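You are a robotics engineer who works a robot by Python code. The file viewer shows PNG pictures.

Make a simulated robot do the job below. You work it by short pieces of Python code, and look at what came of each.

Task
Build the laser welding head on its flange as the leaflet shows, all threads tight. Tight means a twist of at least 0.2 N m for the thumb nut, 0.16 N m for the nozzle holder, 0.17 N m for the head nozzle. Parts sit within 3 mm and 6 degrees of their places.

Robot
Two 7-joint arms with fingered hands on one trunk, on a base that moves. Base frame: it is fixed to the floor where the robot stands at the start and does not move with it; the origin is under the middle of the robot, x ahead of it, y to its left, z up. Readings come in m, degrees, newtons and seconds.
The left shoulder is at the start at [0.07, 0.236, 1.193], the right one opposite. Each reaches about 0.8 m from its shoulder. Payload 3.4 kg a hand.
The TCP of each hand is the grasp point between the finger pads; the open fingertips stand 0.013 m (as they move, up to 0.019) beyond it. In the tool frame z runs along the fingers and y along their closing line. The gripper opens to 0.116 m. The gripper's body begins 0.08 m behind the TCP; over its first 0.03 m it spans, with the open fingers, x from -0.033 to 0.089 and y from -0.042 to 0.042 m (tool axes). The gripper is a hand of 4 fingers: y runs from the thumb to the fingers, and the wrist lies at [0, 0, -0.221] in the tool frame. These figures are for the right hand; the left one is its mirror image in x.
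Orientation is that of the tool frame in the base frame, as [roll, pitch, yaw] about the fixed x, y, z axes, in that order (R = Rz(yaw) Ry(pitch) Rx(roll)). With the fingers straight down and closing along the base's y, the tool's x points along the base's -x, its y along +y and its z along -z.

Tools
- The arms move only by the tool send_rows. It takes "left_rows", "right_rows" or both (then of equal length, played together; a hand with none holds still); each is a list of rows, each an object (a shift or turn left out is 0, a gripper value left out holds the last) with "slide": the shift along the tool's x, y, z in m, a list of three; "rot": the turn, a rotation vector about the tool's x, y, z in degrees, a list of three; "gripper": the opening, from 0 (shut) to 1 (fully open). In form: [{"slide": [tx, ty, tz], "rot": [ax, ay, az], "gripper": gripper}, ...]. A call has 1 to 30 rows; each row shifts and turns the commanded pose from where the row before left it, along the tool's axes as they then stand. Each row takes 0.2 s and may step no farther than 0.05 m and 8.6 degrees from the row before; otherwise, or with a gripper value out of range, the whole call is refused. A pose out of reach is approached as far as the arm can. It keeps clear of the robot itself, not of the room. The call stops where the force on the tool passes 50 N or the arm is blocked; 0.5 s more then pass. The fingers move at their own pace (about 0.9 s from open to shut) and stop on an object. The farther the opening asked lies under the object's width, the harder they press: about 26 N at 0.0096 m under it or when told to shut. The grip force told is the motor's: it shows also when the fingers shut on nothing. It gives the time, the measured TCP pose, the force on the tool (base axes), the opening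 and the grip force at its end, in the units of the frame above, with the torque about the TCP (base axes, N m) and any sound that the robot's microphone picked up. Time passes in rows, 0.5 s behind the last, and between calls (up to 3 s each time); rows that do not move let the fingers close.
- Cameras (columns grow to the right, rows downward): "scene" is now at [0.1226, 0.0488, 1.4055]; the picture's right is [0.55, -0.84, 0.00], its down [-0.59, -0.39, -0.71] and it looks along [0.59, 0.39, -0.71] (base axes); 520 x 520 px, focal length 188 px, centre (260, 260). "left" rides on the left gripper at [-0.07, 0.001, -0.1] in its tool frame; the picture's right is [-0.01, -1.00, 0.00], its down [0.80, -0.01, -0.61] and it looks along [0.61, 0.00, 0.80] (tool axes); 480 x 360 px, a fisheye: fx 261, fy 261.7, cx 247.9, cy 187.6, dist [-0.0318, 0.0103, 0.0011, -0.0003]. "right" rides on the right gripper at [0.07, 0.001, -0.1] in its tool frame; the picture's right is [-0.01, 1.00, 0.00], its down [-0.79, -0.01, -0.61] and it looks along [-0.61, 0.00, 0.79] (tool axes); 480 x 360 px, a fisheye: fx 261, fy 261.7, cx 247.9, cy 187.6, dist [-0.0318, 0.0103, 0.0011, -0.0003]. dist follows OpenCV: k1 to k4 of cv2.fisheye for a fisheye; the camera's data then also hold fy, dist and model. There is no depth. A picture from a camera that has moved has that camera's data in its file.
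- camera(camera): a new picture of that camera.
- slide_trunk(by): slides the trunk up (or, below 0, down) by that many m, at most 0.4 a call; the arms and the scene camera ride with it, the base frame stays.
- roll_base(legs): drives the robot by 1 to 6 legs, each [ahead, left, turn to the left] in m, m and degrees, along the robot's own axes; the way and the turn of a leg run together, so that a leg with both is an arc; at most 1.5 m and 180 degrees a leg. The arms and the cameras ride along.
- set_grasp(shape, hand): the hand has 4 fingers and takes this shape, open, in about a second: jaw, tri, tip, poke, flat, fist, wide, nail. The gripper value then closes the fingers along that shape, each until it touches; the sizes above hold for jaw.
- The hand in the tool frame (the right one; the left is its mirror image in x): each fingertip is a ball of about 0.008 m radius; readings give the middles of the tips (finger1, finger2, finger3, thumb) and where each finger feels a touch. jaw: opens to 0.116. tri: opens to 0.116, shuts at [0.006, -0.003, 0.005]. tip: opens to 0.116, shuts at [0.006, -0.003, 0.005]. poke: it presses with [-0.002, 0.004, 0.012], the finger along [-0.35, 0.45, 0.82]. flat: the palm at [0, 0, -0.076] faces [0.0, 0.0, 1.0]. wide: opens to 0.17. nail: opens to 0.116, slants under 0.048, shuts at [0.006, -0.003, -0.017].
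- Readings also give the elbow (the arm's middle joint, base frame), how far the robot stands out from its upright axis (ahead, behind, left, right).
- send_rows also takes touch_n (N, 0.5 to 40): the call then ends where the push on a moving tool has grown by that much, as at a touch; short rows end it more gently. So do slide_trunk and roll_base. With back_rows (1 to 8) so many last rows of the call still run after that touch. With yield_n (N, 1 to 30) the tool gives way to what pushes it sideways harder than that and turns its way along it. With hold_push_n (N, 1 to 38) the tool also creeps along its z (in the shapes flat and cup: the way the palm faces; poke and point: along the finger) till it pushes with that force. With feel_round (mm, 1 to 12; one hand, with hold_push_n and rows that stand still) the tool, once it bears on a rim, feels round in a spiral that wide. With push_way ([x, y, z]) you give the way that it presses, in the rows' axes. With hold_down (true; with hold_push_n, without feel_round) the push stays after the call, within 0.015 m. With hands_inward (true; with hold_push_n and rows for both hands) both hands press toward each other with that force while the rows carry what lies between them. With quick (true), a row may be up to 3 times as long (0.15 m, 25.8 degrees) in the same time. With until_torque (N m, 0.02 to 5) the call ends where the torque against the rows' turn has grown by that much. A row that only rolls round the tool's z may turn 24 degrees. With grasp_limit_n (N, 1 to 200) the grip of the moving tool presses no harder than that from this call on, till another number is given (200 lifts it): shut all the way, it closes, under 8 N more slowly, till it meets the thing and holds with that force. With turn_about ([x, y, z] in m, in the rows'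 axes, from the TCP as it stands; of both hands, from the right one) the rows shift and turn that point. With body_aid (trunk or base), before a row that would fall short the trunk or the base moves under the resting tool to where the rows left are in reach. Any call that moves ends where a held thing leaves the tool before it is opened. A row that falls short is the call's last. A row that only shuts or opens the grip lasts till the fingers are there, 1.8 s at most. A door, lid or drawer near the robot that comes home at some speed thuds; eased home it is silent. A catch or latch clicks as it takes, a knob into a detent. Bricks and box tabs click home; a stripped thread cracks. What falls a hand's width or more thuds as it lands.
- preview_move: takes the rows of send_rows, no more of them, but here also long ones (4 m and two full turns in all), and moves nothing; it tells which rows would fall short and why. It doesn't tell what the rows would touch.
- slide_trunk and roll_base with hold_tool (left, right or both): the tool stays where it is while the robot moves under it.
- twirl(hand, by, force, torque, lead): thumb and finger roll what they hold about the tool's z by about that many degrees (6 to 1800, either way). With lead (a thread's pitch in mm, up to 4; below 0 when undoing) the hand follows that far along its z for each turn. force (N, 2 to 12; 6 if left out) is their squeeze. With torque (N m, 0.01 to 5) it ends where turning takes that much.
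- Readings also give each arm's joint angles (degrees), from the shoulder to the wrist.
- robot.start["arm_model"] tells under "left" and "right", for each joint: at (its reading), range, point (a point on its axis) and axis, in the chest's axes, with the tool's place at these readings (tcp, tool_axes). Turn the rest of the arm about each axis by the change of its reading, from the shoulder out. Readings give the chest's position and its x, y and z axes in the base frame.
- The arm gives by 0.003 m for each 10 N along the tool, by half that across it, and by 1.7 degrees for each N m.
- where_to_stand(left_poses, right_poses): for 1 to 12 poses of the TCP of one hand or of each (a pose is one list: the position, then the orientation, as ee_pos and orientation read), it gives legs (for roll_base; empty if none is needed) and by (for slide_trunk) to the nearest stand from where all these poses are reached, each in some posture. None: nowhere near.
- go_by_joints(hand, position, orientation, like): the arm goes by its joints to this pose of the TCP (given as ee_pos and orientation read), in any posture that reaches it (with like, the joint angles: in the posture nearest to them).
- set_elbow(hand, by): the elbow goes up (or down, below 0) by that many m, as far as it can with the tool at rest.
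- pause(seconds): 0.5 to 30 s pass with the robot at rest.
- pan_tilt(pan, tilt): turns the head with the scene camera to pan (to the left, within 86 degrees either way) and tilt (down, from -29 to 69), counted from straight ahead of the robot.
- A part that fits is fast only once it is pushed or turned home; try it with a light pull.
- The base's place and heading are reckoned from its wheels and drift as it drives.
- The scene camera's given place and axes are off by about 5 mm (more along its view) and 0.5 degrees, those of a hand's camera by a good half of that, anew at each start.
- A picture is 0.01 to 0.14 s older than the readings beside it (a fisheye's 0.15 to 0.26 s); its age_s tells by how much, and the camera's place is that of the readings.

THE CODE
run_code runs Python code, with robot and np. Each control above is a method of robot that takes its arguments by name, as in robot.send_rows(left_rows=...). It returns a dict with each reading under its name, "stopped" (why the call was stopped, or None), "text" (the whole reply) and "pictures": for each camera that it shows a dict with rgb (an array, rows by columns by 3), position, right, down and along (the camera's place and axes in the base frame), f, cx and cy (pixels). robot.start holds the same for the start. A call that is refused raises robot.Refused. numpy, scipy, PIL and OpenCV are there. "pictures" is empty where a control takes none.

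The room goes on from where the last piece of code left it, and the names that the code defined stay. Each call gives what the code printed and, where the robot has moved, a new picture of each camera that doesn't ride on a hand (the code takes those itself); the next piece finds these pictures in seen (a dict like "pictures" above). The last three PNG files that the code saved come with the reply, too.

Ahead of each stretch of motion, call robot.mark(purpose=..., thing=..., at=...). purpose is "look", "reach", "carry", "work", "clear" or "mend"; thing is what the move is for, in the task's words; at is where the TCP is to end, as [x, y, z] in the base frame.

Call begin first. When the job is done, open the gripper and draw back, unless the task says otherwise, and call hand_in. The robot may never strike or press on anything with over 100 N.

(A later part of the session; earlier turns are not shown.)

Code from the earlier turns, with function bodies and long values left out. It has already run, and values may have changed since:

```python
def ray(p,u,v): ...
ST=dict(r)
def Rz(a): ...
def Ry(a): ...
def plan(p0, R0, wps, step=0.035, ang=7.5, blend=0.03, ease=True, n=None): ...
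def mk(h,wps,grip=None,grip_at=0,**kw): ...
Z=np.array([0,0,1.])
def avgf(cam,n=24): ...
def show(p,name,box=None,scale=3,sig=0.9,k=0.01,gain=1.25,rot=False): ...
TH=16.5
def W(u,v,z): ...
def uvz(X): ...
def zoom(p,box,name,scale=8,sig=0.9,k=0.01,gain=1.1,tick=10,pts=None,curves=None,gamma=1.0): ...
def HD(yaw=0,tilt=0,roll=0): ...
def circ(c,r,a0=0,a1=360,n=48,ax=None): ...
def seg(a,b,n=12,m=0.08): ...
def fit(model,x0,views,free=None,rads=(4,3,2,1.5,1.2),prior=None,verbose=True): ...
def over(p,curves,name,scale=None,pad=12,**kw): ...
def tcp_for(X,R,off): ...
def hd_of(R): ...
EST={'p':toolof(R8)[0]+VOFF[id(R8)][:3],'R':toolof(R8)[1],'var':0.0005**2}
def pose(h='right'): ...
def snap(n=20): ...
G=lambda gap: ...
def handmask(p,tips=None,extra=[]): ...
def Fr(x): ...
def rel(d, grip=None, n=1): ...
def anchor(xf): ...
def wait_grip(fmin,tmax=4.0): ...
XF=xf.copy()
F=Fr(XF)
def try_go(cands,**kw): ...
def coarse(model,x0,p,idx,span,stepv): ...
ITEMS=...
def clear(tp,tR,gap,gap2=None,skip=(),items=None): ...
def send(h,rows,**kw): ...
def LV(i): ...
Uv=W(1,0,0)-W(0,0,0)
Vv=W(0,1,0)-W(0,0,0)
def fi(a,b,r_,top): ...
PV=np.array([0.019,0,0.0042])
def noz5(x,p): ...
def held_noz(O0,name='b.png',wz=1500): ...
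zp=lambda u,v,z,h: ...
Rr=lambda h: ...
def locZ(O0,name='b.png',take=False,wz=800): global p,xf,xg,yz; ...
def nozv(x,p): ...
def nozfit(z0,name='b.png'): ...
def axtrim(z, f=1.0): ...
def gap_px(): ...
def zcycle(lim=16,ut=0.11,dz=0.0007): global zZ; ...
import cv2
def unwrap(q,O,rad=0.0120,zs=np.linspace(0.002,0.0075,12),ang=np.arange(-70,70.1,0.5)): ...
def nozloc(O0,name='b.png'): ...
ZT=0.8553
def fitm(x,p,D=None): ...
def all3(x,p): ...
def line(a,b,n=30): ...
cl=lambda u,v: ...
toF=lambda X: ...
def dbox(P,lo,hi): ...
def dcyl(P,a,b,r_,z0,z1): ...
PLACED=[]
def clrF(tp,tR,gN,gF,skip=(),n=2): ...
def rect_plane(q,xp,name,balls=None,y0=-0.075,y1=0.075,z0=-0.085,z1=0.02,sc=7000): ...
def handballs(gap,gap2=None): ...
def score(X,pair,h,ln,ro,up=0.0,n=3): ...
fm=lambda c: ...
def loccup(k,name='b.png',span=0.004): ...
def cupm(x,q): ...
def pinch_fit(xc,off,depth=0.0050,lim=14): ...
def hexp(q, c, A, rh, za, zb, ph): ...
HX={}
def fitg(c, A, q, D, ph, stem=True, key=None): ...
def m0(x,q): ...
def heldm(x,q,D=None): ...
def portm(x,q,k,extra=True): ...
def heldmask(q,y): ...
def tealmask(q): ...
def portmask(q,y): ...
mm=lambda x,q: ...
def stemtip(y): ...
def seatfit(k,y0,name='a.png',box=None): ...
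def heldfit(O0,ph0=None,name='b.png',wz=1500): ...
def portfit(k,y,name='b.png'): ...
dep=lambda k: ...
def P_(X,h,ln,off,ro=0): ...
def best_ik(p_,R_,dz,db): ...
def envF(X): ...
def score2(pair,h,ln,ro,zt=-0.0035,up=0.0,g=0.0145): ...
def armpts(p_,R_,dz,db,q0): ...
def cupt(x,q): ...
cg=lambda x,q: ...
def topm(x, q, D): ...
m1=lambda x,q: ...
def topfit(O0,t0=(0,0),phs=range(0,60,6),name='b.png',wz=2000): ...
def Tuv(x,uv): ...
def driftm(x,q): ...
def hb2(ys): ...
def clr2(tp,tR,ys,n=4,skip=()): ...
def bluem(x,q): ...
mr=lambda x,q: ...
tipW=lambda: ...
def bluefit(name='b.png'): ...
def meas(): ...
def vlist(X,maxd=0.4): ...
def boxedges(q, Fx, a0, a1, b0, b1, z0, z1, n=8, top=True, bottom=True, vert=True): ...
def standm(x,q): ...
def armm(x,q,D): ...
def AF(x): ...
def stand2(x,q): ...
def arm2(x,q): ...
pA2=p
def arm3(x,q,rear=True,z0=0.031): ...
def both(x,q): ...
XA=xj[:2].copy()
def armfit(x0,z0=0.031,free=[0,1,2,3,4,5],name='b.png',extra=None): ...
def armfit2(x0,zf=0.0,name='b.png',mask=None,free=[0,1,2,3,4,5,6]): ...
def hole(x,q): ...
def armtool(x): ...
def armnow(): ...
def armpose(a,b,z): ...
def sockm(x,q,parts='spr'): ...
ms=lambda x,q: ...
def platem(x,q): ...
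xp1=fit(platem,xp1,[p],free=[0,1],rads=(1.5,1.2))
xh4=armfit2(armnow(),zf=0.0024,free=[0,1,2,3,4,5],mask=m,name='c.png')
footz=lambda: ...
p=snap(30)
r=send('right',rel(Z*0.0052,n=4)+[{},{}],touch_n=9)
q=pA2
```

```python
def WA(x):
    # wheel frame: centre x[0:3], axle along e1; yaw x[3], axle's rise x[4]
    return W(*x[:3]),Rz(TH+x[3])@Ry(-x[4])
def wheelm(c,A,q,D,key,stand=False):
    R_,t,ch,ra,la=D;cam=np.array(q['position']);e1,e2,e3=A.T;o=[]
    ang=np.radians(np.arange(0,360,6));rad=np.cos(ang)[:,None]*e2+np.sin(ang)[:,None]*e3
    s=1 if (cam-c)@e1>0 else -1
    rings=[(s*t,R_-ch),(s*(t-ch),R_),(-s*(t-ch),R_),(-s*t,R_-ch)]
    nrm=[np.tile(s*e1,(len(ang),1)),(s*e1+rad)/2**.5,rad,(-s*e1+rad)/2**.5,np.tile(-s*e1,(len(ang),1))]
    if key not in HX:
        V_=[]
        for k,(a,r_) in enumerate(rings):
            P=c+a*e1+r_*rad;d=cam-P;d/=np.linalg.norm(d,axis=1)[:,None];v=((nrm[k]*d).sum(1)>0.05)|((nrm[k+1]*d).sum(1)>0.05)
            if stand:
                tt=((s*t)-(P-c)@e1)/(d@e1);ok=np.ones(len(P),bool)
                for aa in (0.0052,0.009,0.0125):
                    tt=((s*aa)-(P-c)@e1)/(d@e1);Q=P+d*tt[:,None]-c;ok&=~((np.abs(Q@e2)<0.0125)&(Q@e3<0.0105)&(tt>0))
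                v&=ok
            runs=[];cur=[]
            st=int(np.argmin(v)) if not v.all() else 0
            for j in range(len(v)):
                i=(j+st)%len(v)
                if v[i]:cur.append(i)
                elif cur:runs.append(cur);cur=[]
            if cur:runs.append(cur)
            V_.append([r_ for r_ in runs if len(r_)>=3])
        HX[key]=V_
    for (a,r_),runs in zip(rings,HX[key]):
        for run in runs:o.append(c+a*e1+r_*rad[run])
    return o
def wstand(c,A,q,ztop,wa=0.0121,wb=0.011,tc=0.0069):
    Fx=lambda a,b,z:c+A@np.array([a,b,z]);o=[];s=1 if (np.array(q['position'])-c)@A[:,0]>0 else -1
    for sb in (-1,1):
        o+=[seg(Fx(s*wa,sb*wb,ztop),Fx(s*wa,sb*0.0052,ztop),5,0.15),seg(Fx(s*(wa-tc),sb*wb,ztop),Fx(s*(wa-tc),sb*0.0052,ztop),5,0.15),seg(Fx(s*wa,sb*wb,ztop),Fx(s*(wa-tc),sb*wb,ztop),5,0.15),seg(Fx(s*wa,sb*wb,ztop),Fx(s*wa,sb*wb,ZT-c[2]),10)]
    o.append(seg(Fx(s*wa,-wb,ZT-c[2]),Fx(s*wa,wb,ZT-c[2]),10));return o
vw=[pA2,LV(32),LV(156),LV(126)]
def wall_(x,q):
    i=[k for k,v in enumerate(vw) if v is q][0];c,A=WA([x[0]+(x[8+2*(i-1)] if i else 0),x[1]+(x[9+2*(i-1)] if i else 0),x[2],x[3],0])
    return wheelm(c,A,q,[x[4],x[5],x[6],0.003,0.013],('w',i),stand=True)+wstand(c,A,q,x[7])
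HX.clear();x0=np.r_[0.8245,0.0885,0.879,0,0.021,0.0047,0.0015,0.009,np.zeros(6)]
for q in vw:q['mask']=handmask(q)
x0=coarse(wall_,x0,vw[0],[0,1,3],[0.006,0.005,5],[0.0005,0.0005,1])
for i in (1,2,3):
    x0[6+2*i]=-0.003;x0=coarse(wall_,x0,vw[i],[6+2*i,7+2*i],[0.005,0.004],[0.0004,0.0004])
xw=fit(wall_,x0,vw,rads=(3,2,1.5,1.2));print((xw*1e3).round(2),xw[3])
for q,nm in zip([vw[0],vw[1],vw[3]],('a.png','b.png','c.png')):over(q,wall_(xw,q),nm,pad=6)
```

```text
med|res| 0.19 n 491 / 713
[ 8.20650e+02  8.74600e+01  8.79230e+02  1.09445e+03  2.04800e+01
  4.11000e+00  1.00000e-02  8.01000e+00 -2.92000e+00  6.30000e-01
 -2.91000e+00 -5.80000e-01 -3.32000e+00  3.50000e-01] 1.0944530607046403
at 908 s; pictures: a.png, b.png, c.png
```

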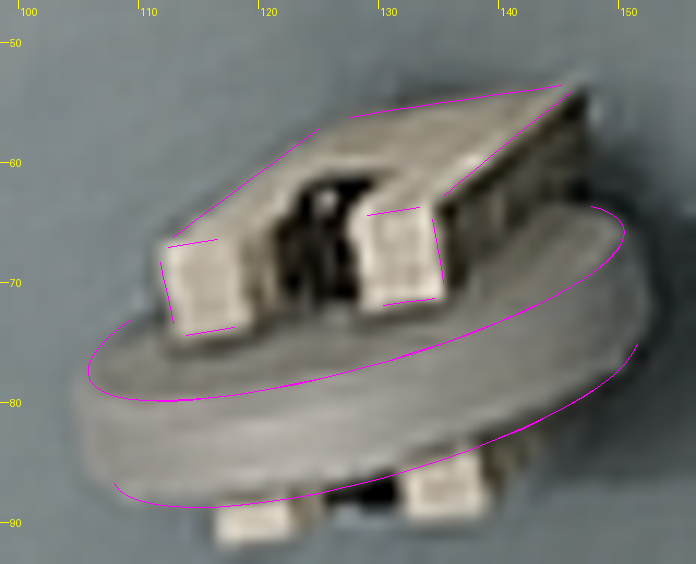

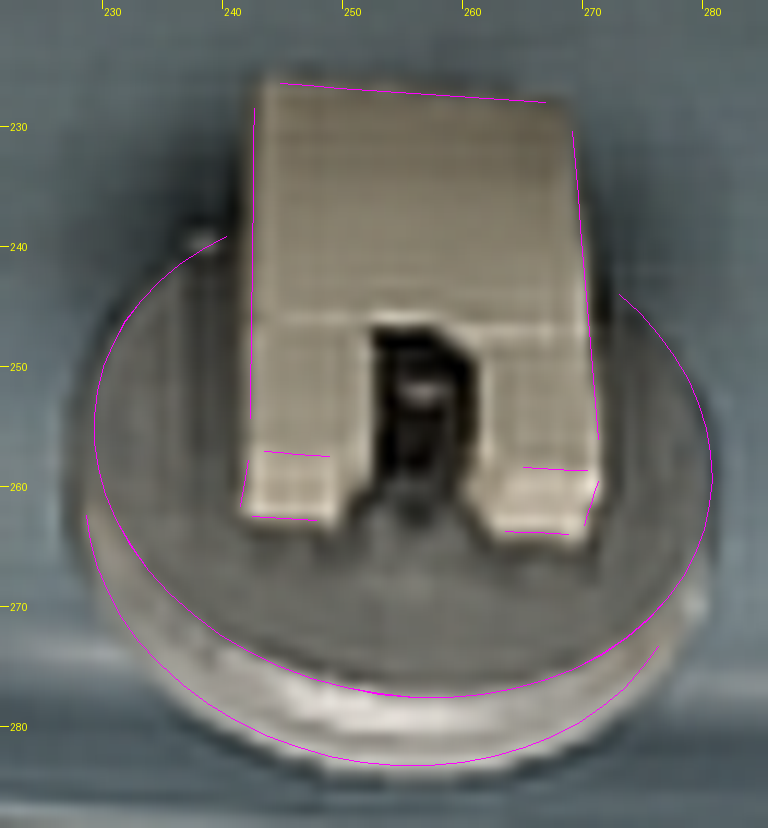

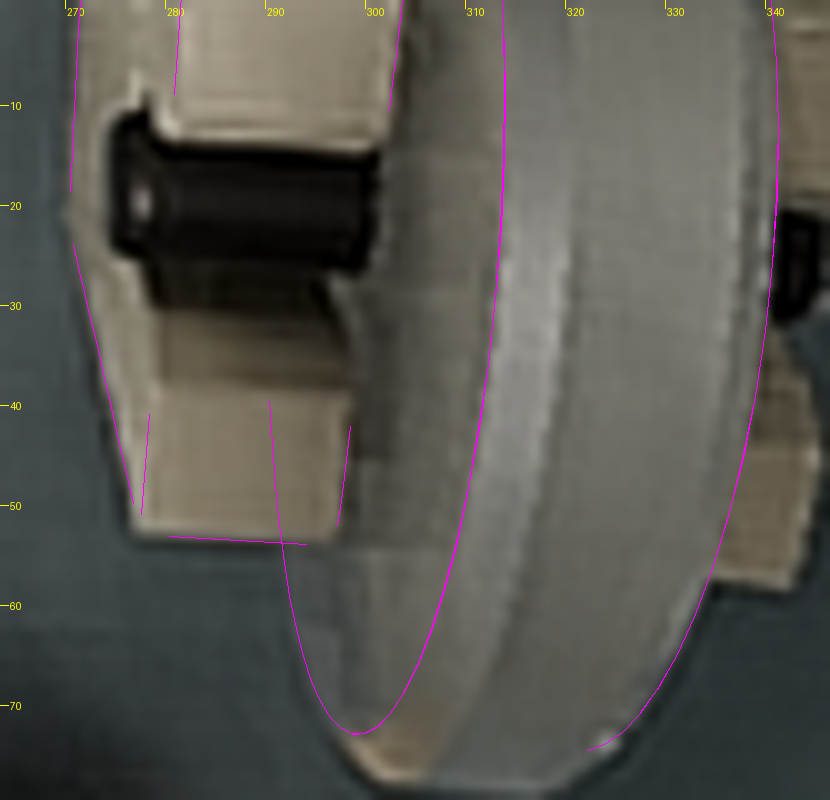

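```python
PLACED.append('arm');ITEMS['arm']=[(*XA,0.02,0.884)];ITEMS['armP']=[fi(0.052,0,0.0165,0.167)]
XW=xw[:3].copy();WD=[0.022,0.0043,0.0016,0.003,0.013]
robot.mark(purpose='clear',thing='yellow arm',at=(EST['p']+Uv*0.045+Z*0.015).tolist())
r=send('right',[{'gripper':G(0.044)}],reset=True)
p=snap(30);pF=p;show(p,'c.png',(130,0,360,280),3.5)
p0,R0=pose();RW=HD(1.1,8);tW=tcp_for(W(*XW),RW,PV)
w=[(p0+Uv*0.05+Z*0.014,R0),(W(0.80,0.47,1.015),RW),(W(0.835,0.12,0.955),RW),(tW+Z*0.045,RW),(tW,RW)]
ps=plan(p0,R0,w,step=0.036,blend=0.016)
for a,b in ps:print(np.round(uvz(a),3),fm(clrF(a,b,0.05,0.05)),fm(clear(a,b,0.06,skip=('armP','wheel')))[0])
rows=mk('right',w,step=0.036,blend=0.016,grip=G(0.062),grip_at=7);print(len(rows),robot.preview_move(right_rows=rows)['text'][:100])
```

```text
t=909.9 stop=None F=[0.6, 0.0, -0.2] T=[0.01, 0.0, 0.01] gap=0.0438 gf=0.1 J=[8.4, 73.5, -10.9, 87.4, 67.4, -84.6, -9.8] elb=[0.63 0.28 1.25]
   n 1 tcp [0.7452 0.5739 1.0069] inn [-0.3 -1.1 -0.2] hd [-0.27  6.54  1.46] tips [[18.4, 29.6, 5.3], [-19.0, 29.7, 4.6], [-19.7, -28.9, 5.2], [17.5, -30.9, 4.0]]
   left_mean force : [0.0, 0.07, -0.05]
   right_mean force : [0.66, 0.34, -0.62]
[0.762 0.574 1.011] [('armF', 10.7), ('noz', 11.5)] ('holderS', 11.5)
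[0.792 0.571 1.02 ] [('armF', 25.0), ('noz', 28.7)] ('wallL', 28.7)
[0.797 0.541 1.019] [('armF', 22.5), ('noz', 40.4)] ('holderS', 41.2)
[0.798 0.506 1.017] [('armF', 25.5), ('wallB', 58.3)] ('wallB', 54.3)
[0.8   0.472 1.015] [('armF', 41.0), ('wallB', 57.7)] ('wallB', 53.7)
[0.803 0.439 1.01 ] [('wallB', 54.7), ('armF', 69.3)] ('wallB', 50.7)
[0.806 0.405 1.004] [('wallB', 51.3), ('armF', 100.7)] ('wallB', 47.3)
[0.81  0.372 0.998] [('wallB', 48.0), ('table', 129.3)] ('wallB', 44.0)
[0.813 0.338 0.992] [('wallB', 44.6), ('table', 123.6)] ('wallB', 40.6)
[0.817 0.305 0.987] [('wallB', 41.3), ('table', 117.8)] ('wallB', 37.3)
[0.82  0.272 0.981] [('wallB', 37.9), ('table', 112.1)] ('wallB', 33.9)
[0.823 0.238 0.975] [('wallB', 34.6), ('table', 106.3)] ('wallB', 30.6)
[0.827 0.205 0.969] [('wallB', 31.2), ('table', 100.6)] ('wallB', 27.2)
[0.83  0.171 0.964] [('wallB', 27.9), ('table', 94.9)] ('wallB', 23.9)
[0.833 0.138 0.958] [('wallB', 24.5), ('table', 89.1)] ('wallB', 20.5)
[0.837 0.107 0.946] [('wallB', 21.2), ('table', 76.7)] ('wallB', 17.2)
[0.839 0.088 0.922] [('wallB', 18.9), ('table', 53.2)] ('wallB', 14.9)
[0.839 0.088 0.898] [('wallB', 18.9), ('table', 28.7)] ('wallB', 14.9)
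[0.839 0.088 0.886] [('table', 17.1), ('wallB', 18.9)] ('rimB', 10.3)
19 every row is in reach
right fingertips at the last pose, as now bent (base frame): [[0.75, 0.351, 0.
at 910 s; pictures: scene, c.png
```

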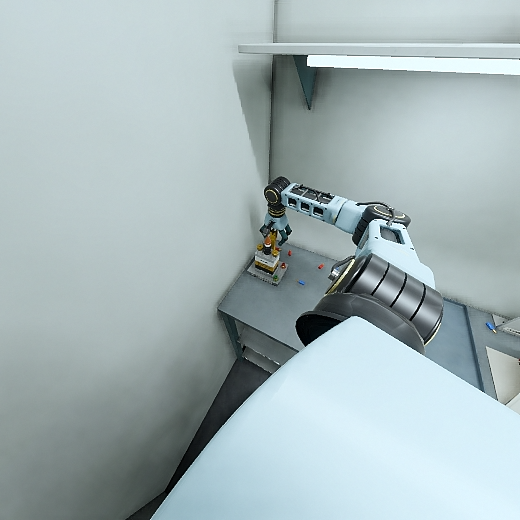

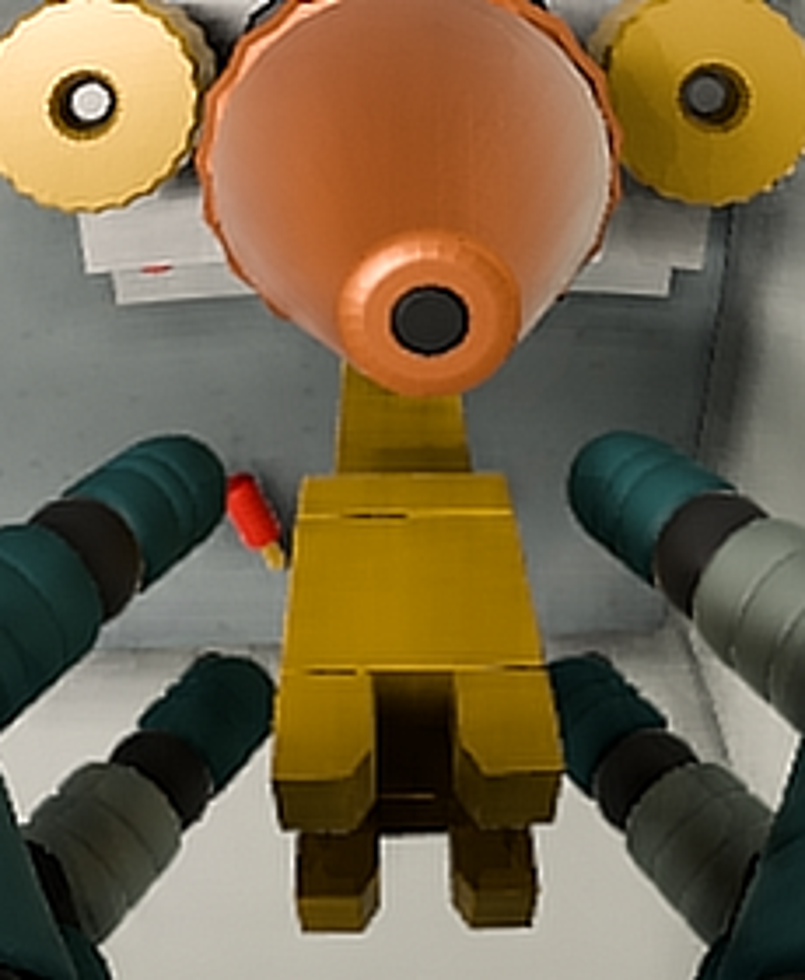

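```python
RW=HD(1.1,10);tW=tcp_for(W(*XW),RW,PV)
w=[(p0+Uv*0.05+Z*0.02,R0),(W(0.80,0.47,1.02),RW),(W(0.832,0.12,0.955),RW),(tW+Z*0.045,RW),(tW,RW)]
robot.mark(purpose='reach',thing='wheel',at=tW.tolist())
r=try_go([w],step=0.036,blend=0.016,grip=G(0.062),grip_at=7)
p=snap(30);pW=p;show(p,'a.png',None,2)
```

```text
path 0 19
t=915.2 stop=None F=[-0.2, 0.1, 0.0] T=[-0.03, 0.0, 0.01] gap=0.0621 gf=0.1 J=[81.2, 121.4, -143.8, 64.3, 134.5, -31.0, -93.0] elb=[0.58 0.12 1.32]
   n 21 tcp [0.8388 0.089  0.8882] inn [0.2 1.6 2.1] hd [1.05 9.99 0.35] tips [[18.7, 39.1, 5.0], [-18.8, 39.7, 5.1], [-19.1, -38.7, 5.5], [18.7, -39.0, 4.3]]
   left_mean force : [0.0, -0.2, 0.05]
   right_mean force : [0.19, -0.36, -0.34]
at 915 s; pictures: scene, a.png
```

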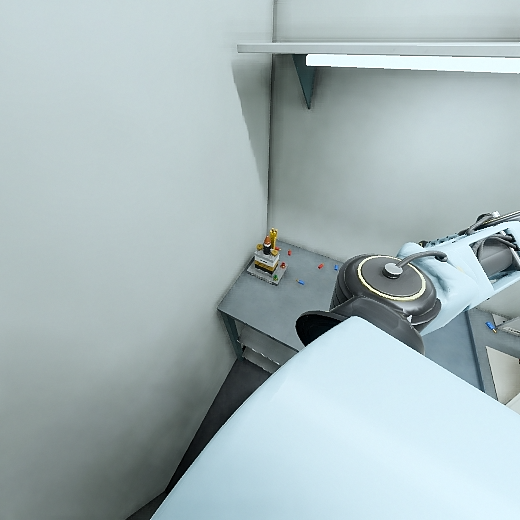

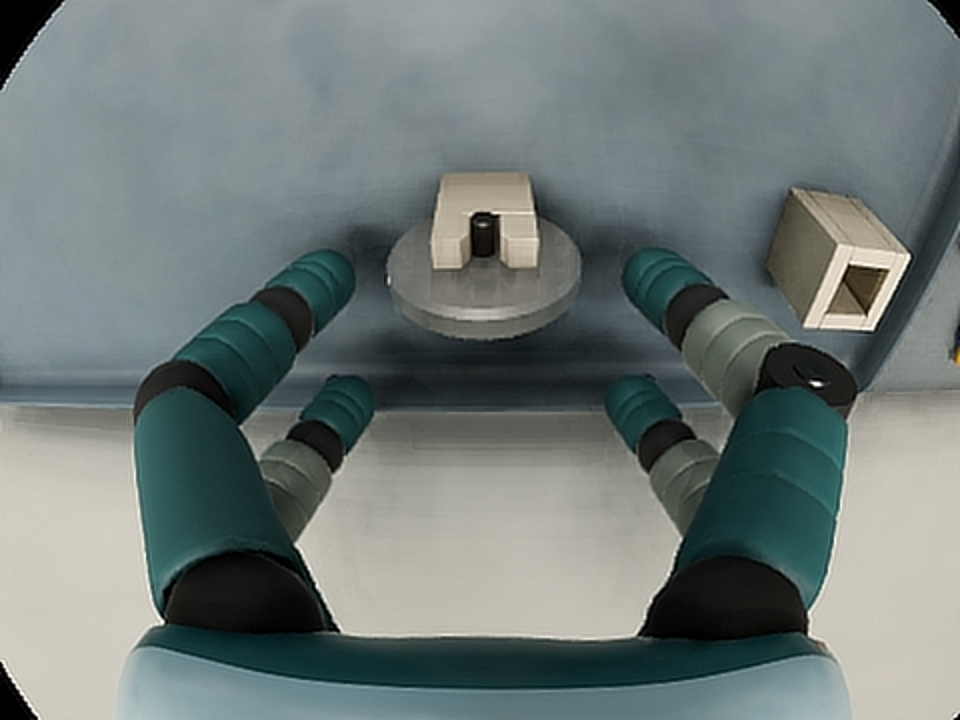

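```python
def wm(x,q):
    c,A=WA([x[0],x[1],x[2],x[3],0]);cs,As=WA([x[0]+x[8],x[1],x[2],x[3],0]);return wheelm(c,A,q,[x[4],x[5],x[6],0.003,0.013],'wc',stand=True)+wstand(cs,As,q,x[7])
HX.clear();p['mask']=handmask(p);x0=np.r_[XW,1.1,0.022,0.0043,0.0016,0.008,0]
x0=coarse(wm,x0,p,[0,1,2],[0.004,0.004,0.003],[0.0004]*3)
xw2=fit(wm,x0,[p],free=[0,1,2,3,4,5,7,8],rads=(2,1.5,1.2));print((xw2*1e3).round(2),xw2[3])
over(p,wm(xw2,p),'a.png',pad=6);zoom(p,(188,80,298,176),'b.png',9)
xx=coarse(lambda x,q:boxedges(q,Fr(np.array([x[0],x[1],ZT+x[2],1.2])),-0.014,0.014,-0.014,0.014,0,0.0281),np.r_[XA,0],p,[0,1,2],[0.004,0.004,0.003],[0.0005]*3)
print('arm stand',fit(lambda x,q:boxedges(q,Fr(np.array([x[0],x[1],ZT+x[2],1.2])),-0.014,0.014,-0.014,0.014,0,0.0281),xx,[p],rads=(2,1.5,1.2)).round(4),XA)
print('centre in tool',(p['tR'].T@(W(*xw2[:3])-p['tp'])*1e3).round(2))
```

```text
med|res| 0.1 n 130 / 167
[ 821.88   87.93  874.18 1102.81   22.73    4.19    1.6    12.9    -3.36] 1.1028100549742959
  med|res| 0.22 n 52 / 72
arm stand [0.8162 0.1858 0.0014] [0.81851819 0.18708752]
centre in tool [19.09 -0.81 10.91]
at 915 s; pictures: a.png, b.png
```

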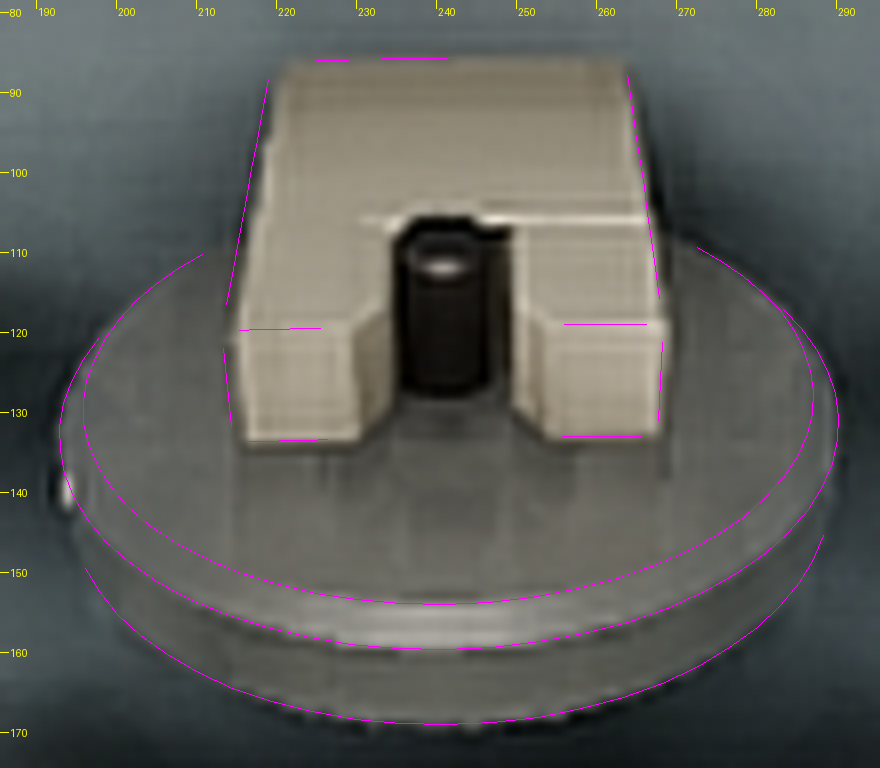

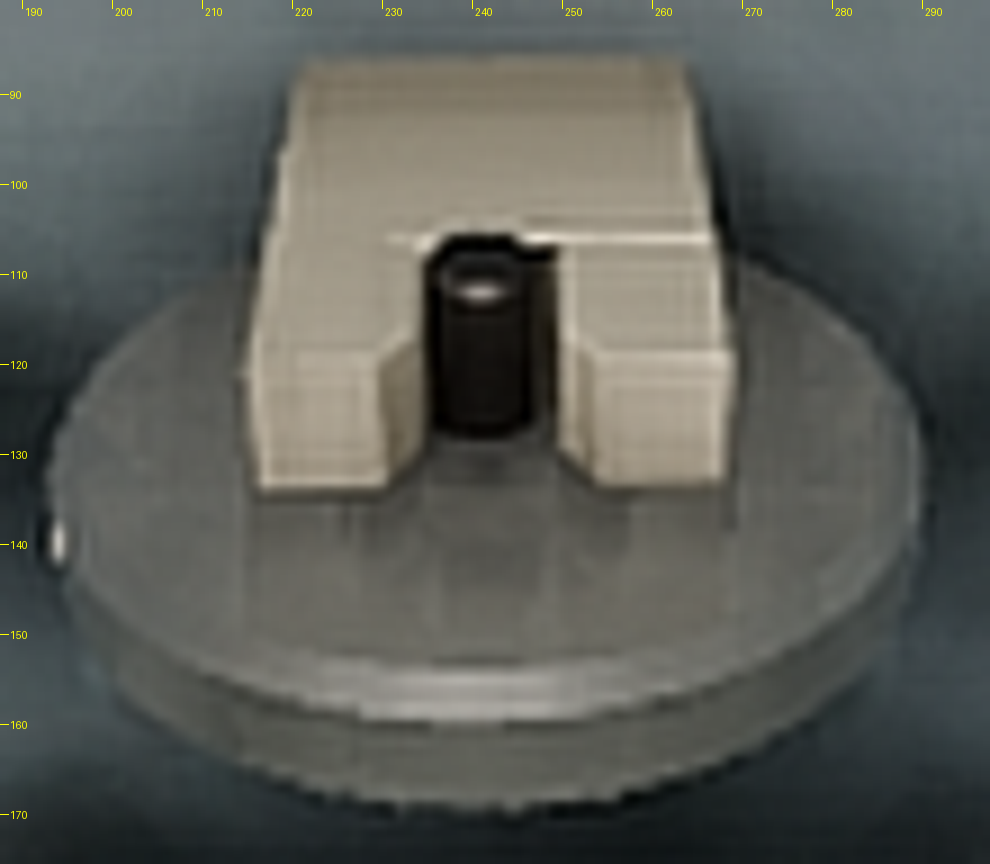

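```python
vw=[pW,pA2,LV(32),LV(156),LV(126),LV(127)]
def wall2(x,q):
    i=[k for k,v in enumerate(vw) if v is q][0];d=x[12+3*i:15+3*i]
    cs,As=WA([x[0]+d[0],x[1]+d[1],x[2]+d[2],x[3],0]);c=cs+As@np.array([x[8],x[9],0])
    return wheelm(c,As,q,[x[4],x[5],x[6],0.003,0.013],('j',i),stand=True)+wstand(cs-Z*d[2]*0,As,q,x[7],x[10],x[11],x[10]-0.0052)
HX.clear();x0=np.r_[0.8207,0.0875,0.8792,1.1,0.0218,0.0044,0.0015,0.008,0,-0.0003,0.0121,0.0108,np.zeros(18)]
x0[12:15]=[-0.002,0.0005,0.001]
for i,k in ((2,8),(3,10),(4,12),(5,12)):x0[12+3*i:14+3*i]=xw[k:k+2]
for i,q in enumerate(vw):
    q['mask']=handmask(q);x0=coarse(wall2,x0,q,[12+3*i,13+3*i],[0.003,0.002],[0.0003,0.0003])
pr=lambda x:np.r_[x[14::3]*1200,x[15:17]*3000]
xw3=fit(wall2,x0,vw,free=list(range(30)),rads=(2,1.5,1.2),prior=pr);print((xw3[:12]*1e3).round(2),xw3[3].round(2));print((xw3[12:].reshape(-1,3)*1e3).round(2))
for q,nm in zip([vw[0],vw[2],vw[5]],('a.png','b.png','c.png')):over(q,wall2(xw3,q),nm,pad=6)
cw=W(*(xw3[:3]+xw3[12:15]))+Rz(TH+xw3[3])@np.array([xw3[8],xw3[9],0]);print(uvz(cw),'centre in tool',(p['tR'].T@(cw-p['tp'])*1e3).round(2))
```

```text
med|res| 0.13 n 737 / 1056
[ 8.2098e+02  8.7150e+01  8.7922e+02  9.1800e+02  2.2070e+01  4.0600e+00
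  1.5500e+00  8.0700e+00 -5.0000e-02 -3.5000e-01  1.2060e+01  1.1000e+01] 0.92
[[-1.1   1.1  -2.13]
 [ 0.    0.   -0.94]
 [-3.51  0.97  0.24]
 [-3.38 -0.27 -0.  ]
 [-3.66  0.82  0.1 ]
 [-2.76  0.59 -0.18]]
[0.81983575 0.08790097 0.87709019] centre in tool [20.6  -0.79  7.69]
at 915 s; pictures: a.png, b.png, c.png
```

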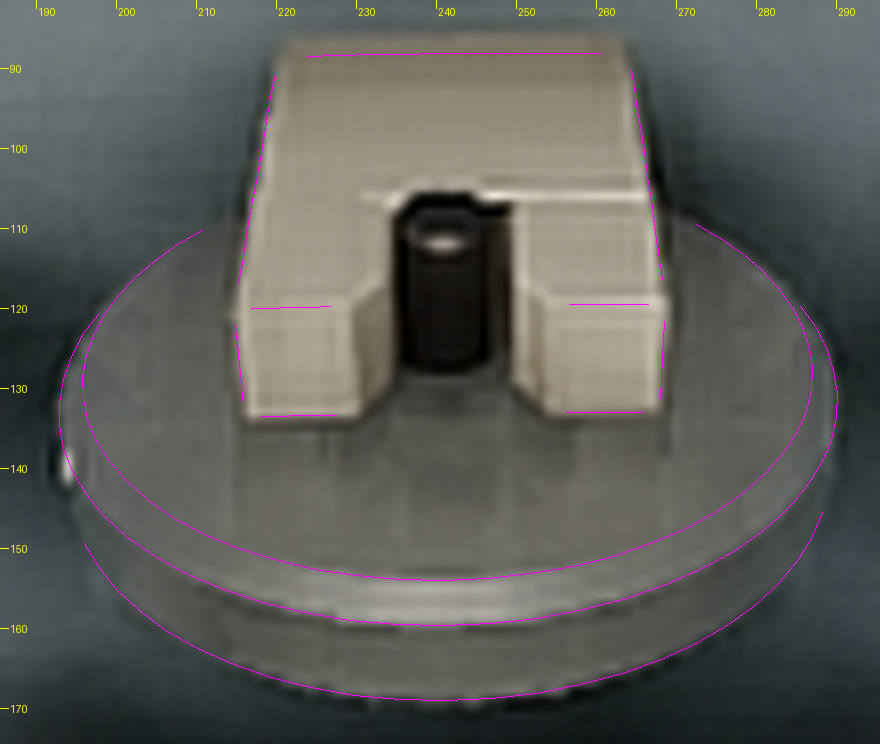

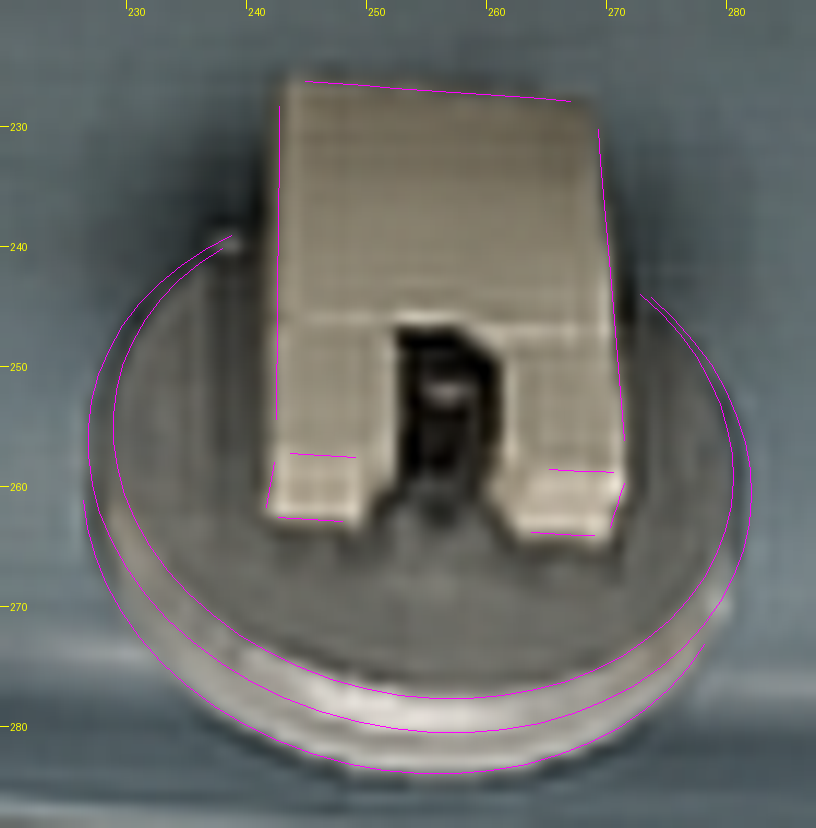

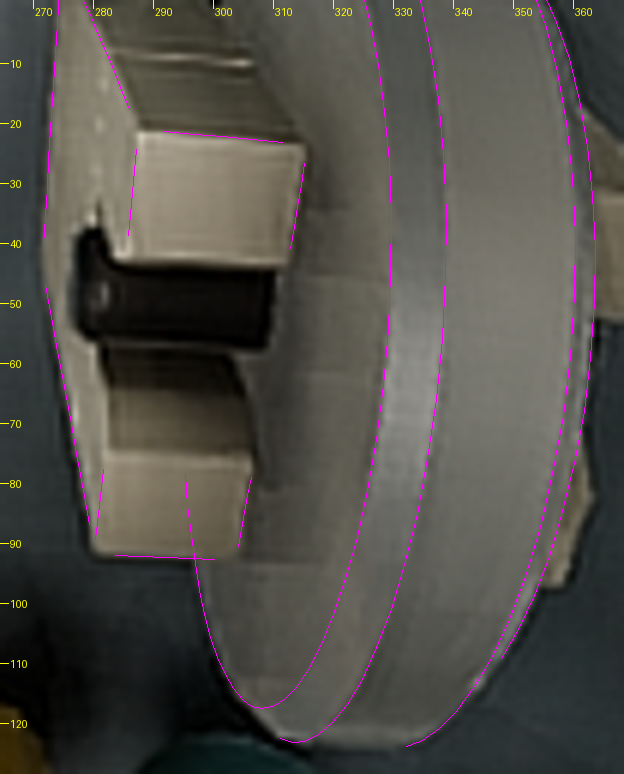

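```python
WD=[0.02207,0.00406,0.00155,0.0025,0.013]
RW=HD(0.95,10);tW=tcp_for(cw,RW,np.array([0.0190,0.0001,0.0043]));print(uvz(tW-EST['p'])*1e3)
RFk=HD(-0.5,10);ZF=0.166
tFk=tcp_for(F(0.052,0,ZF+0.022+0.006),RFk,PV)
wc=[(tW+Z*0.05,RW),(W(0.80,0.30,1.04),RW),(tFk-Vv*0.06+Z*0.008,RFk),(tFk,RFk)]
rows=mk('right',[(tW,RW)]+wc,step=0.03,blend=0.02);print(len(rows),robot.preview_move(right_rows=rows[:30])['text'])
```

```text
[-0.97102642 -0.88981123 -3.61785561]
22 every row is in reach
right fingertips at the last pose, as now bent (base frame): [[0.519, 0.8, 1.084], [0.555, 0.811, 1.09], [0.577, 0.736, 1.091], [0.542, 0.726, 1.084]]
at 915 s; pictures: scene
```

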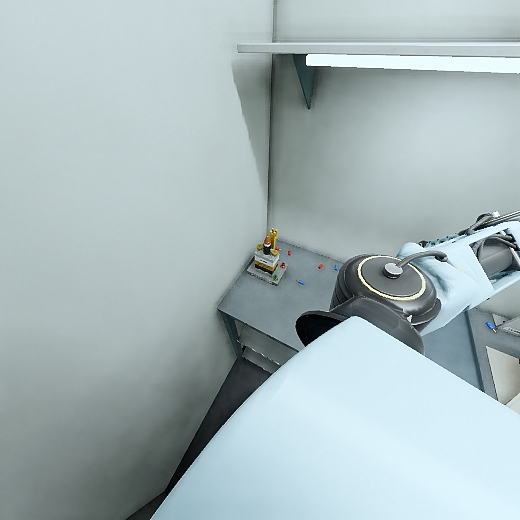

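```python
s=avgf('scene',6);zoom(s,(220,30,340,120),'a.png',8,sig=0)
for px in ((238.5,44),(238.5,52.5)):
    d=ray(s,*px);d=d[1] if isinstance(d,tuple) else d;o=np.array(s['position']);t=(0.683-o@Vv)/(d@Vv);print(px,uvz(o+t*d).round(3))
# elbow along the planned carry by my own model, starting from this posture
q0=np.array(ST['right_joint angles'])
for a,b in plan(*pose(),[(tW,RW)]+wc,step=0.03,blend=0.02):
    q0,m,e,pts=armpts(a,b,0,(0,0,0),q0);print(uvz(a).round(2),q0,m,pts[3].round(2))
```

```text
(238.5, 44) [0.711 0.683 1.522]
(238.5, 52.5) [0.709 0.683 1.51 ]
[0.84 0.09 0.9 ] [ 106.  139. -126.   65.   86.  -52.  -81.] 8 [0.53 0.07 1.26]
[0.84 0.09 0.92] [  96.  138. -125.   70.   94.  -50.  -79.] 9 [0.53 0.07 1.29]
[0.84 0.1  0.94] [  86.  136. -123.   76.  100.  -46.  -75.] 11 [0.54 0.07 1.32]
[0.83 0.13 0.95] [  75.  133. -121.   82.  105.  -42.  -71.] 14 [0.55 0.08 1.36]
[0.83 0.15 0.97] [  66.  131. -117.   87.  109.  -38.  -66.] 16 [0.56 0.09 1.38]
[0.82 0.18 0.98] [  59.  131. -112.   92.  109.  -37.  -61.] 16 [0.57 0.11 1.4 ]
[0.82 0.2  0.99] [  54.  131. -107.   96.  108.  -37.  -55.] 16 [0.57 0.11 1.41]
[0.81 0.23 1.  ] [  51.  131. -102.   99.  106.  -38.  -50.] 16 [0.57 0.12 1.42]
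[0.81 0.25 1.02] [ 50. 131. -97. 102. 103. -41. -44.] 16 [0.57 0.12 1.43]
[0.8  0.28 1.03] [ 51. 131. -93. 104. 100. -46. -39.] 16 [0.57 0.12 1.42]
[0.8  0.3  1.04] [ 53. 130. -90. 106.  97. -50. -35.] 17 [0.58 0.12 1.42]
[0.79 0.33 1.05] [ 54. 128. -87. 108.  94. -54. -30.] 19 [0.58 0.13 1.41]
[0.78 0.36 1.06] [ 54. 125. -83. 109.  93. -58. -25.] 22 [0.59 0.13 1.41]
[0.78 0.38 1.06] [ 53. 123. -79. 109.  92. -61. -21.] 24 [0.6  0.15 1.41]
[0.77 0.41 1.07] [ 51. 120. -74. 109.  91. -63. -17.] 27 [0.61 0.16 1.4 ]
[0.76 0.44 1.08] [ 47. 116. -68. 109.  91. -66. -13.] 31 [0.61 0.17 1.4 ]
[0.76 0.46 1.09] [ 42. 113. -60. 107.  91. -69. -10.] 34 [0.62 0.19 1.4 ]
[0.75 0.49 1.09] [ 35. 110. -51. 106.  92. -71.  -7.] 37 [0.63 0.21 1.4 ]
[0.74 0.52 1.1 ] [ 24. 107. -38. 103.  92. -73.  -5.] 40 [0.64 0.23 1.39]
[0.74 0.54 1.1 ] [  6. 104. -19.  98.  92. -74.  -4.] 41 [0.64 0.26 1.39]
[0.74 0.57 1.09] [-13. 105.  -2.  95.  93. -73.  -4.] 42 [0.64 0.28 1.39]
[0.74 0.58 1.09] [-20. 107.   4.  93.  95. -72.  -4.] 40 [0.64 0.29 1.39]
at 915 s; pictures: a.png
```

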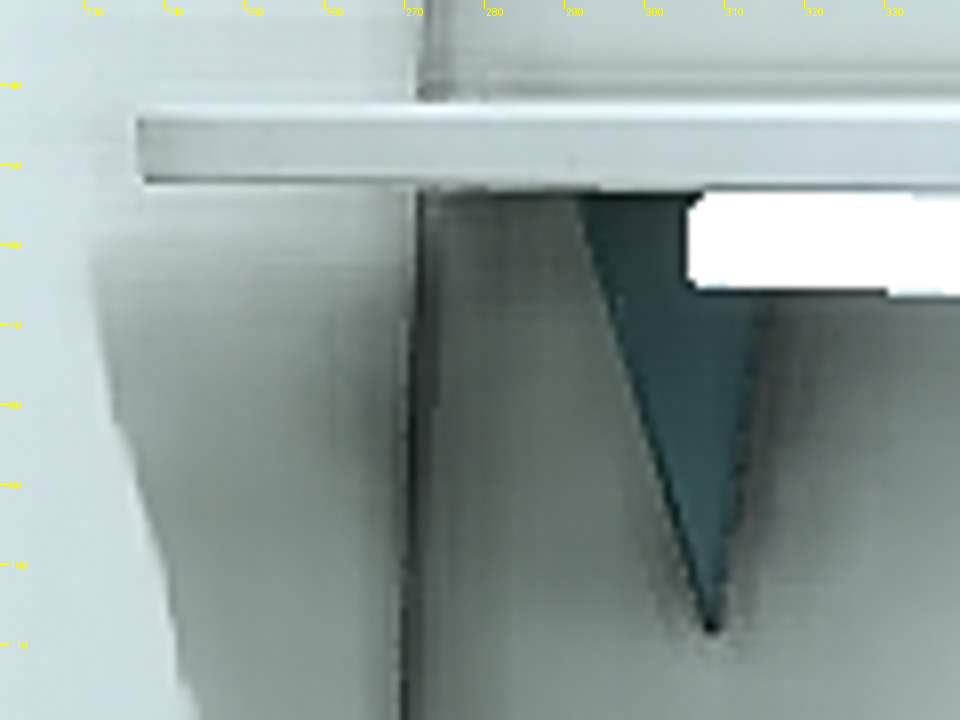

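```python
r=send('right',mk('right',[(tW,RW)],step=0.004)+[{},{'gripper':0.0},{},{}],grasp_limit_n=14);wait_grip(11,2)
p=snap(30)
def wheelfit(c0,yaw=None,stand=True,name='b.png',extra_mask=None):
    m=cv2.dilate(tealmask(p).astype(np.uint8),np.ones((5,5),np.uint8)).astype(bool)&handmask(p);p['mask']=m if extra_mask is None else m|extra_mask;HX.clear()
    def mm(x,q):
        c,A=WA(x);o=wheelm(c,A,q,WD,'h',stand=stand)
        if not stand:o+=[circ(c-A[:,0]*WD[4],WD[3]-0.0002,n=14,ax=A[:,[1,2,0]])]+[seg(c-A[:,0]*0.0045+s*A[:,1]*WD[3],c-A[:,0]*0.0125+s*A[:,1]*WD[3],6) for s in (-1,1)]
        return o
    x0=np.r_[uvz(c0),hd_of(p['tR'])[0] if yaw is None else yaw,0]
    x=coarse(mm,x0,p,[0,1,2,3,4],[0.0016,0.0016,0.0016,3,6],[0.0004]*3+[1.5,2]);x=fit(mm,x,[p],rads=(2,1.5,1.2));over(p,mm(x,p),name,pad=16)
    print('wheel',(x[:3]*1e3).round(2),x[3:].round(1),'in tool',(p['tR'].T@(W(*x[:3])-p['tp'])*1e3).round(2));return x
xq=wheelfit(cw)
```

```text
t=918.0 stop=None F=[0.1, 0.5, -0.9] T=[-0.01, 0.0, 0.0] gap=0.0309 gf=0.1 J=[84.0, 122.1, -144.6, 64.0, 130.3, -31.1, -90.8] elb=[0.58 0.11 1.32]
   n 5 tcp [0.8381 0.0881 0.885 ] inn [0.6 0.1 0.8] hd [ 1.01 10.08 -0.03] tips [[19.3, 29.2, 5.6], [-18.1, 12.7, 5.4], [-19.5, -9.9, 5.4], [18.0, -30.8, 4.5]]
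   left_mean force : [0.06, 0.02, 0.02]
   right_mean force : [0.05, -0.19, 0.05]
   right_touch : [[0.0189, 0.0205, 0.0049], None, None, [0.0179, -0.0212, 0.0049]]
  grip 12.9 gap 0.0272 t 0.5 tips [[19.2, 28.4, 5.8], [-18.7, 7.9, 5.2], [-18.8, -6.0, 5.1], [18.5, -29.3, 4.2]] touch [[0.0188, 0.0213, 0.0062], None, None, [0.0178, -0.0225, 0.0046]] F [0.0, -0.3, -0.8]
  med|res| 0.09 n 76 / 107
wheel [819.5   87.48 877.9 ] [ 0.9 -0. ] in tool [19.51 -0.32  3.72]
at 918 s; pictures: scene, b.png
```

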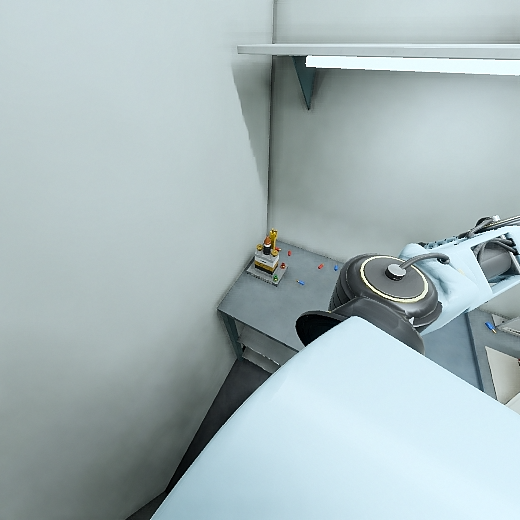

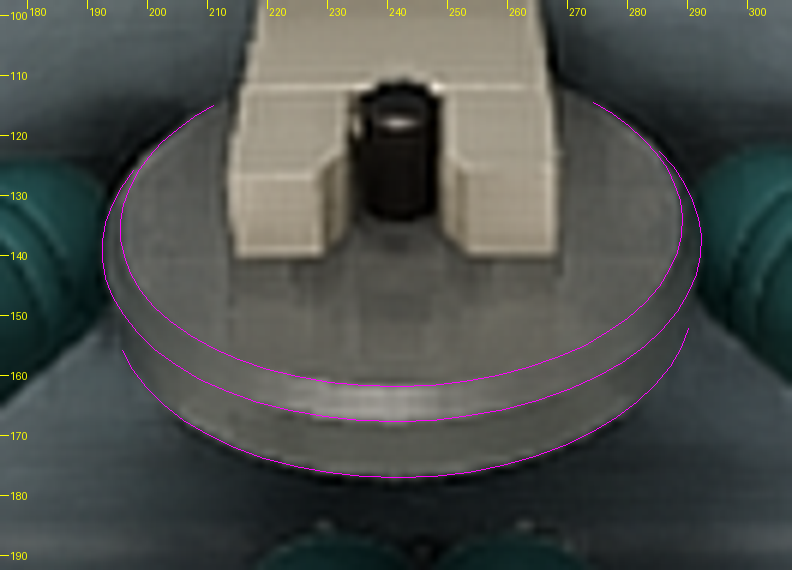

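```python
robot.mark(purpose='carry',thing='wheel',at=tcp_for(F(0.052,0,0.158),RFk,PV).tolist())
r=send('right',[{'slide':(EST['R'].T@(Z*dz)).tolist()} for dz in (0.003,0.005,0.007,0.009,0.011,0.010,0.005)]+[{},{}])
p=snap(30);xq=wheelfit(p['tp']+p['tR']@np.array([0.0195,-0.0003,0.0037]),stand=False);show(p,'a.png',(150,40,340,220),5)
```

```text
t=920.4 stop=None F=[0.4, -0.5, -1.4] T=[0.01, 0.0, -0.02] gap=0.0263 gf=14.0 J=[70.6, 126.9, -130.8, 72.5, 127.9, -33.6, -87.4] elb=[0.57 0.1  1.36]
   n 9 tcp [0.8378 0.0882 0.9348] inn [-0.9  0.2 -0.6] hd [ 1.06 10.12 -0.06] tips [[18.7, 26.0, 3.4], [-19.1, 5.6, 4.3], [-18.6, -4.7, 4.0], [18.3, -27.7, 3.8]]
   left_mean force : [-0.13, 0.04, 0.28]
   right_mean force : [-0.53, -0.08, -0.68]
   right_touch : [[0.0189, 0.0203, 0.004], None, None, [0.0183, -0.0222, 0.0041]]
  med|res| 0.1 n 96 / 148
wheel [819.29  87.12 927.84] [0.9 0.6] in tool [19.43 -0.71  3.58]
at 920 s; pictures: scene, b.png, a.png
```

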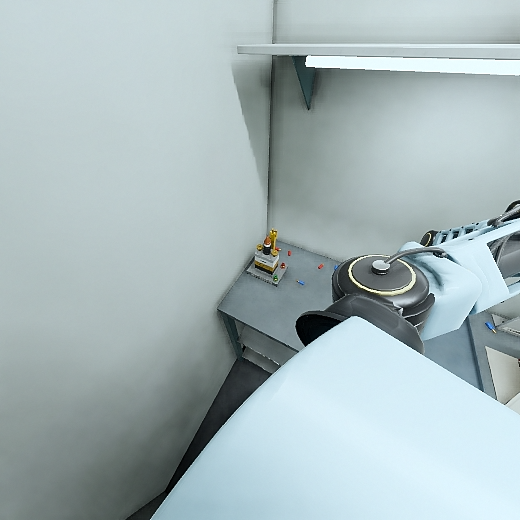

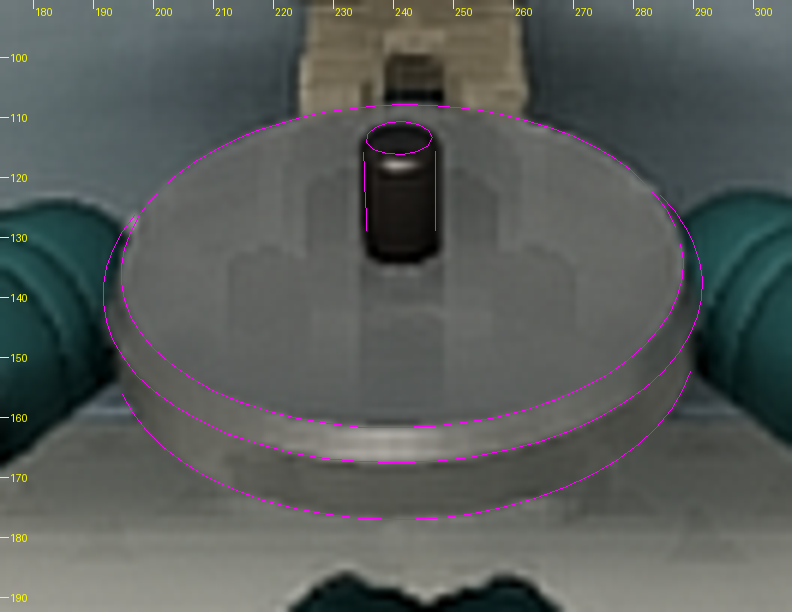

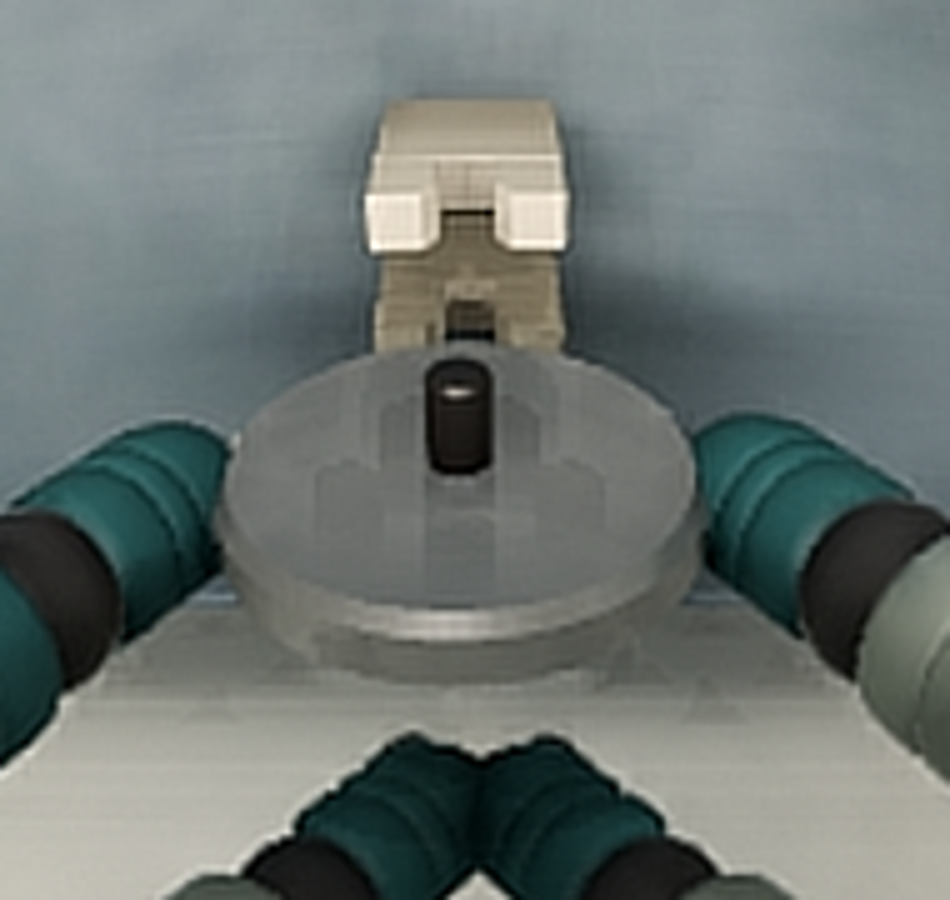

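```python
ow=p['tR'].T@(W(*xq[:3])-p['tp'])
RFk=HD(-0.45,10);tFk=tcp_for(F(0.052,0,ZF+0.022+0.007),RFk,ow)
wc=[(W(0.80,0.27,1.03),RW),(tFk-Vv*0.075+Uv*0.008+Z*0.008,RFk),(tFk,RFk)]
ps=plan(*pose(),wc,step=0.028,blend=0.025)
print([clr2(a,b,[0.026,0.0056,-0.0047,-0.0277],1)[0] for a,b in ps]);print([round(float(min(v[0] for v in envF((a+b@ow)[None]).values()))*1e3-22) for a,b in ps])
r=try_go([wc],step=0.028,blend=0.025)
p=snap(40);show(p,'a.png',None,2)
```

```text
[('wallB', 27.2), ('wallB', 32.1), ('wallB', 37.0), ('wallB', 41.8), ('wallB', 46.7), ('wallB', 51.6), ('wallB', 56.5), ('wallB', 61.4), ('wallB', 66.5), ('wallB', 71.8), ('wallB', 77.1), ('wallB', 82.4), ('wallB', 87.6), ('armF', 90.5), ('armF', 71.3), ('armF', 55.9), ('armF', 40.3), ('armF', 21.5), ('armF', 13.5), ('armF', 12.1), ('armF', 15.5)]
[53, 58, 63, 68, 73, 78, 83, 88, 93, 98, 103, 109, 114, 119, 100, 75, 52, 29, 7, -1, -2]
path 0 21
t=926.0 stop=None F=[0.1, -0.4, -0.8] T=[-0.01, -0.03, -0.02] gap=0.0265 gf=13.5 J=[-21.3, 111.1, 1.1, 91.8, 99.5, -68.3, -4.2] elb=[0.63 0.3  1.41]
   n 23 tcp [0.7452 0.5777 1.0926] inn [ 1.8  2.  -0.5] hd [-0.7  10.03 -0.3 ] tips [[18.7, 26.0, 3.4], [-19.1, 5.6, 4.3], [-18.6, -4.7, 4.0], [18.3, -27.7, 3.8]]
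   left_mean force : [-0.05, 0.05, -0.12]
   right_mean force : [-0.11, 0.31, -1.0]
   right_touch : [[0.0193, 0.021, 0.004], None, None, [0.018, -0.0218, 0.0044]]
at 926 s; pictures: scene, a.png
```

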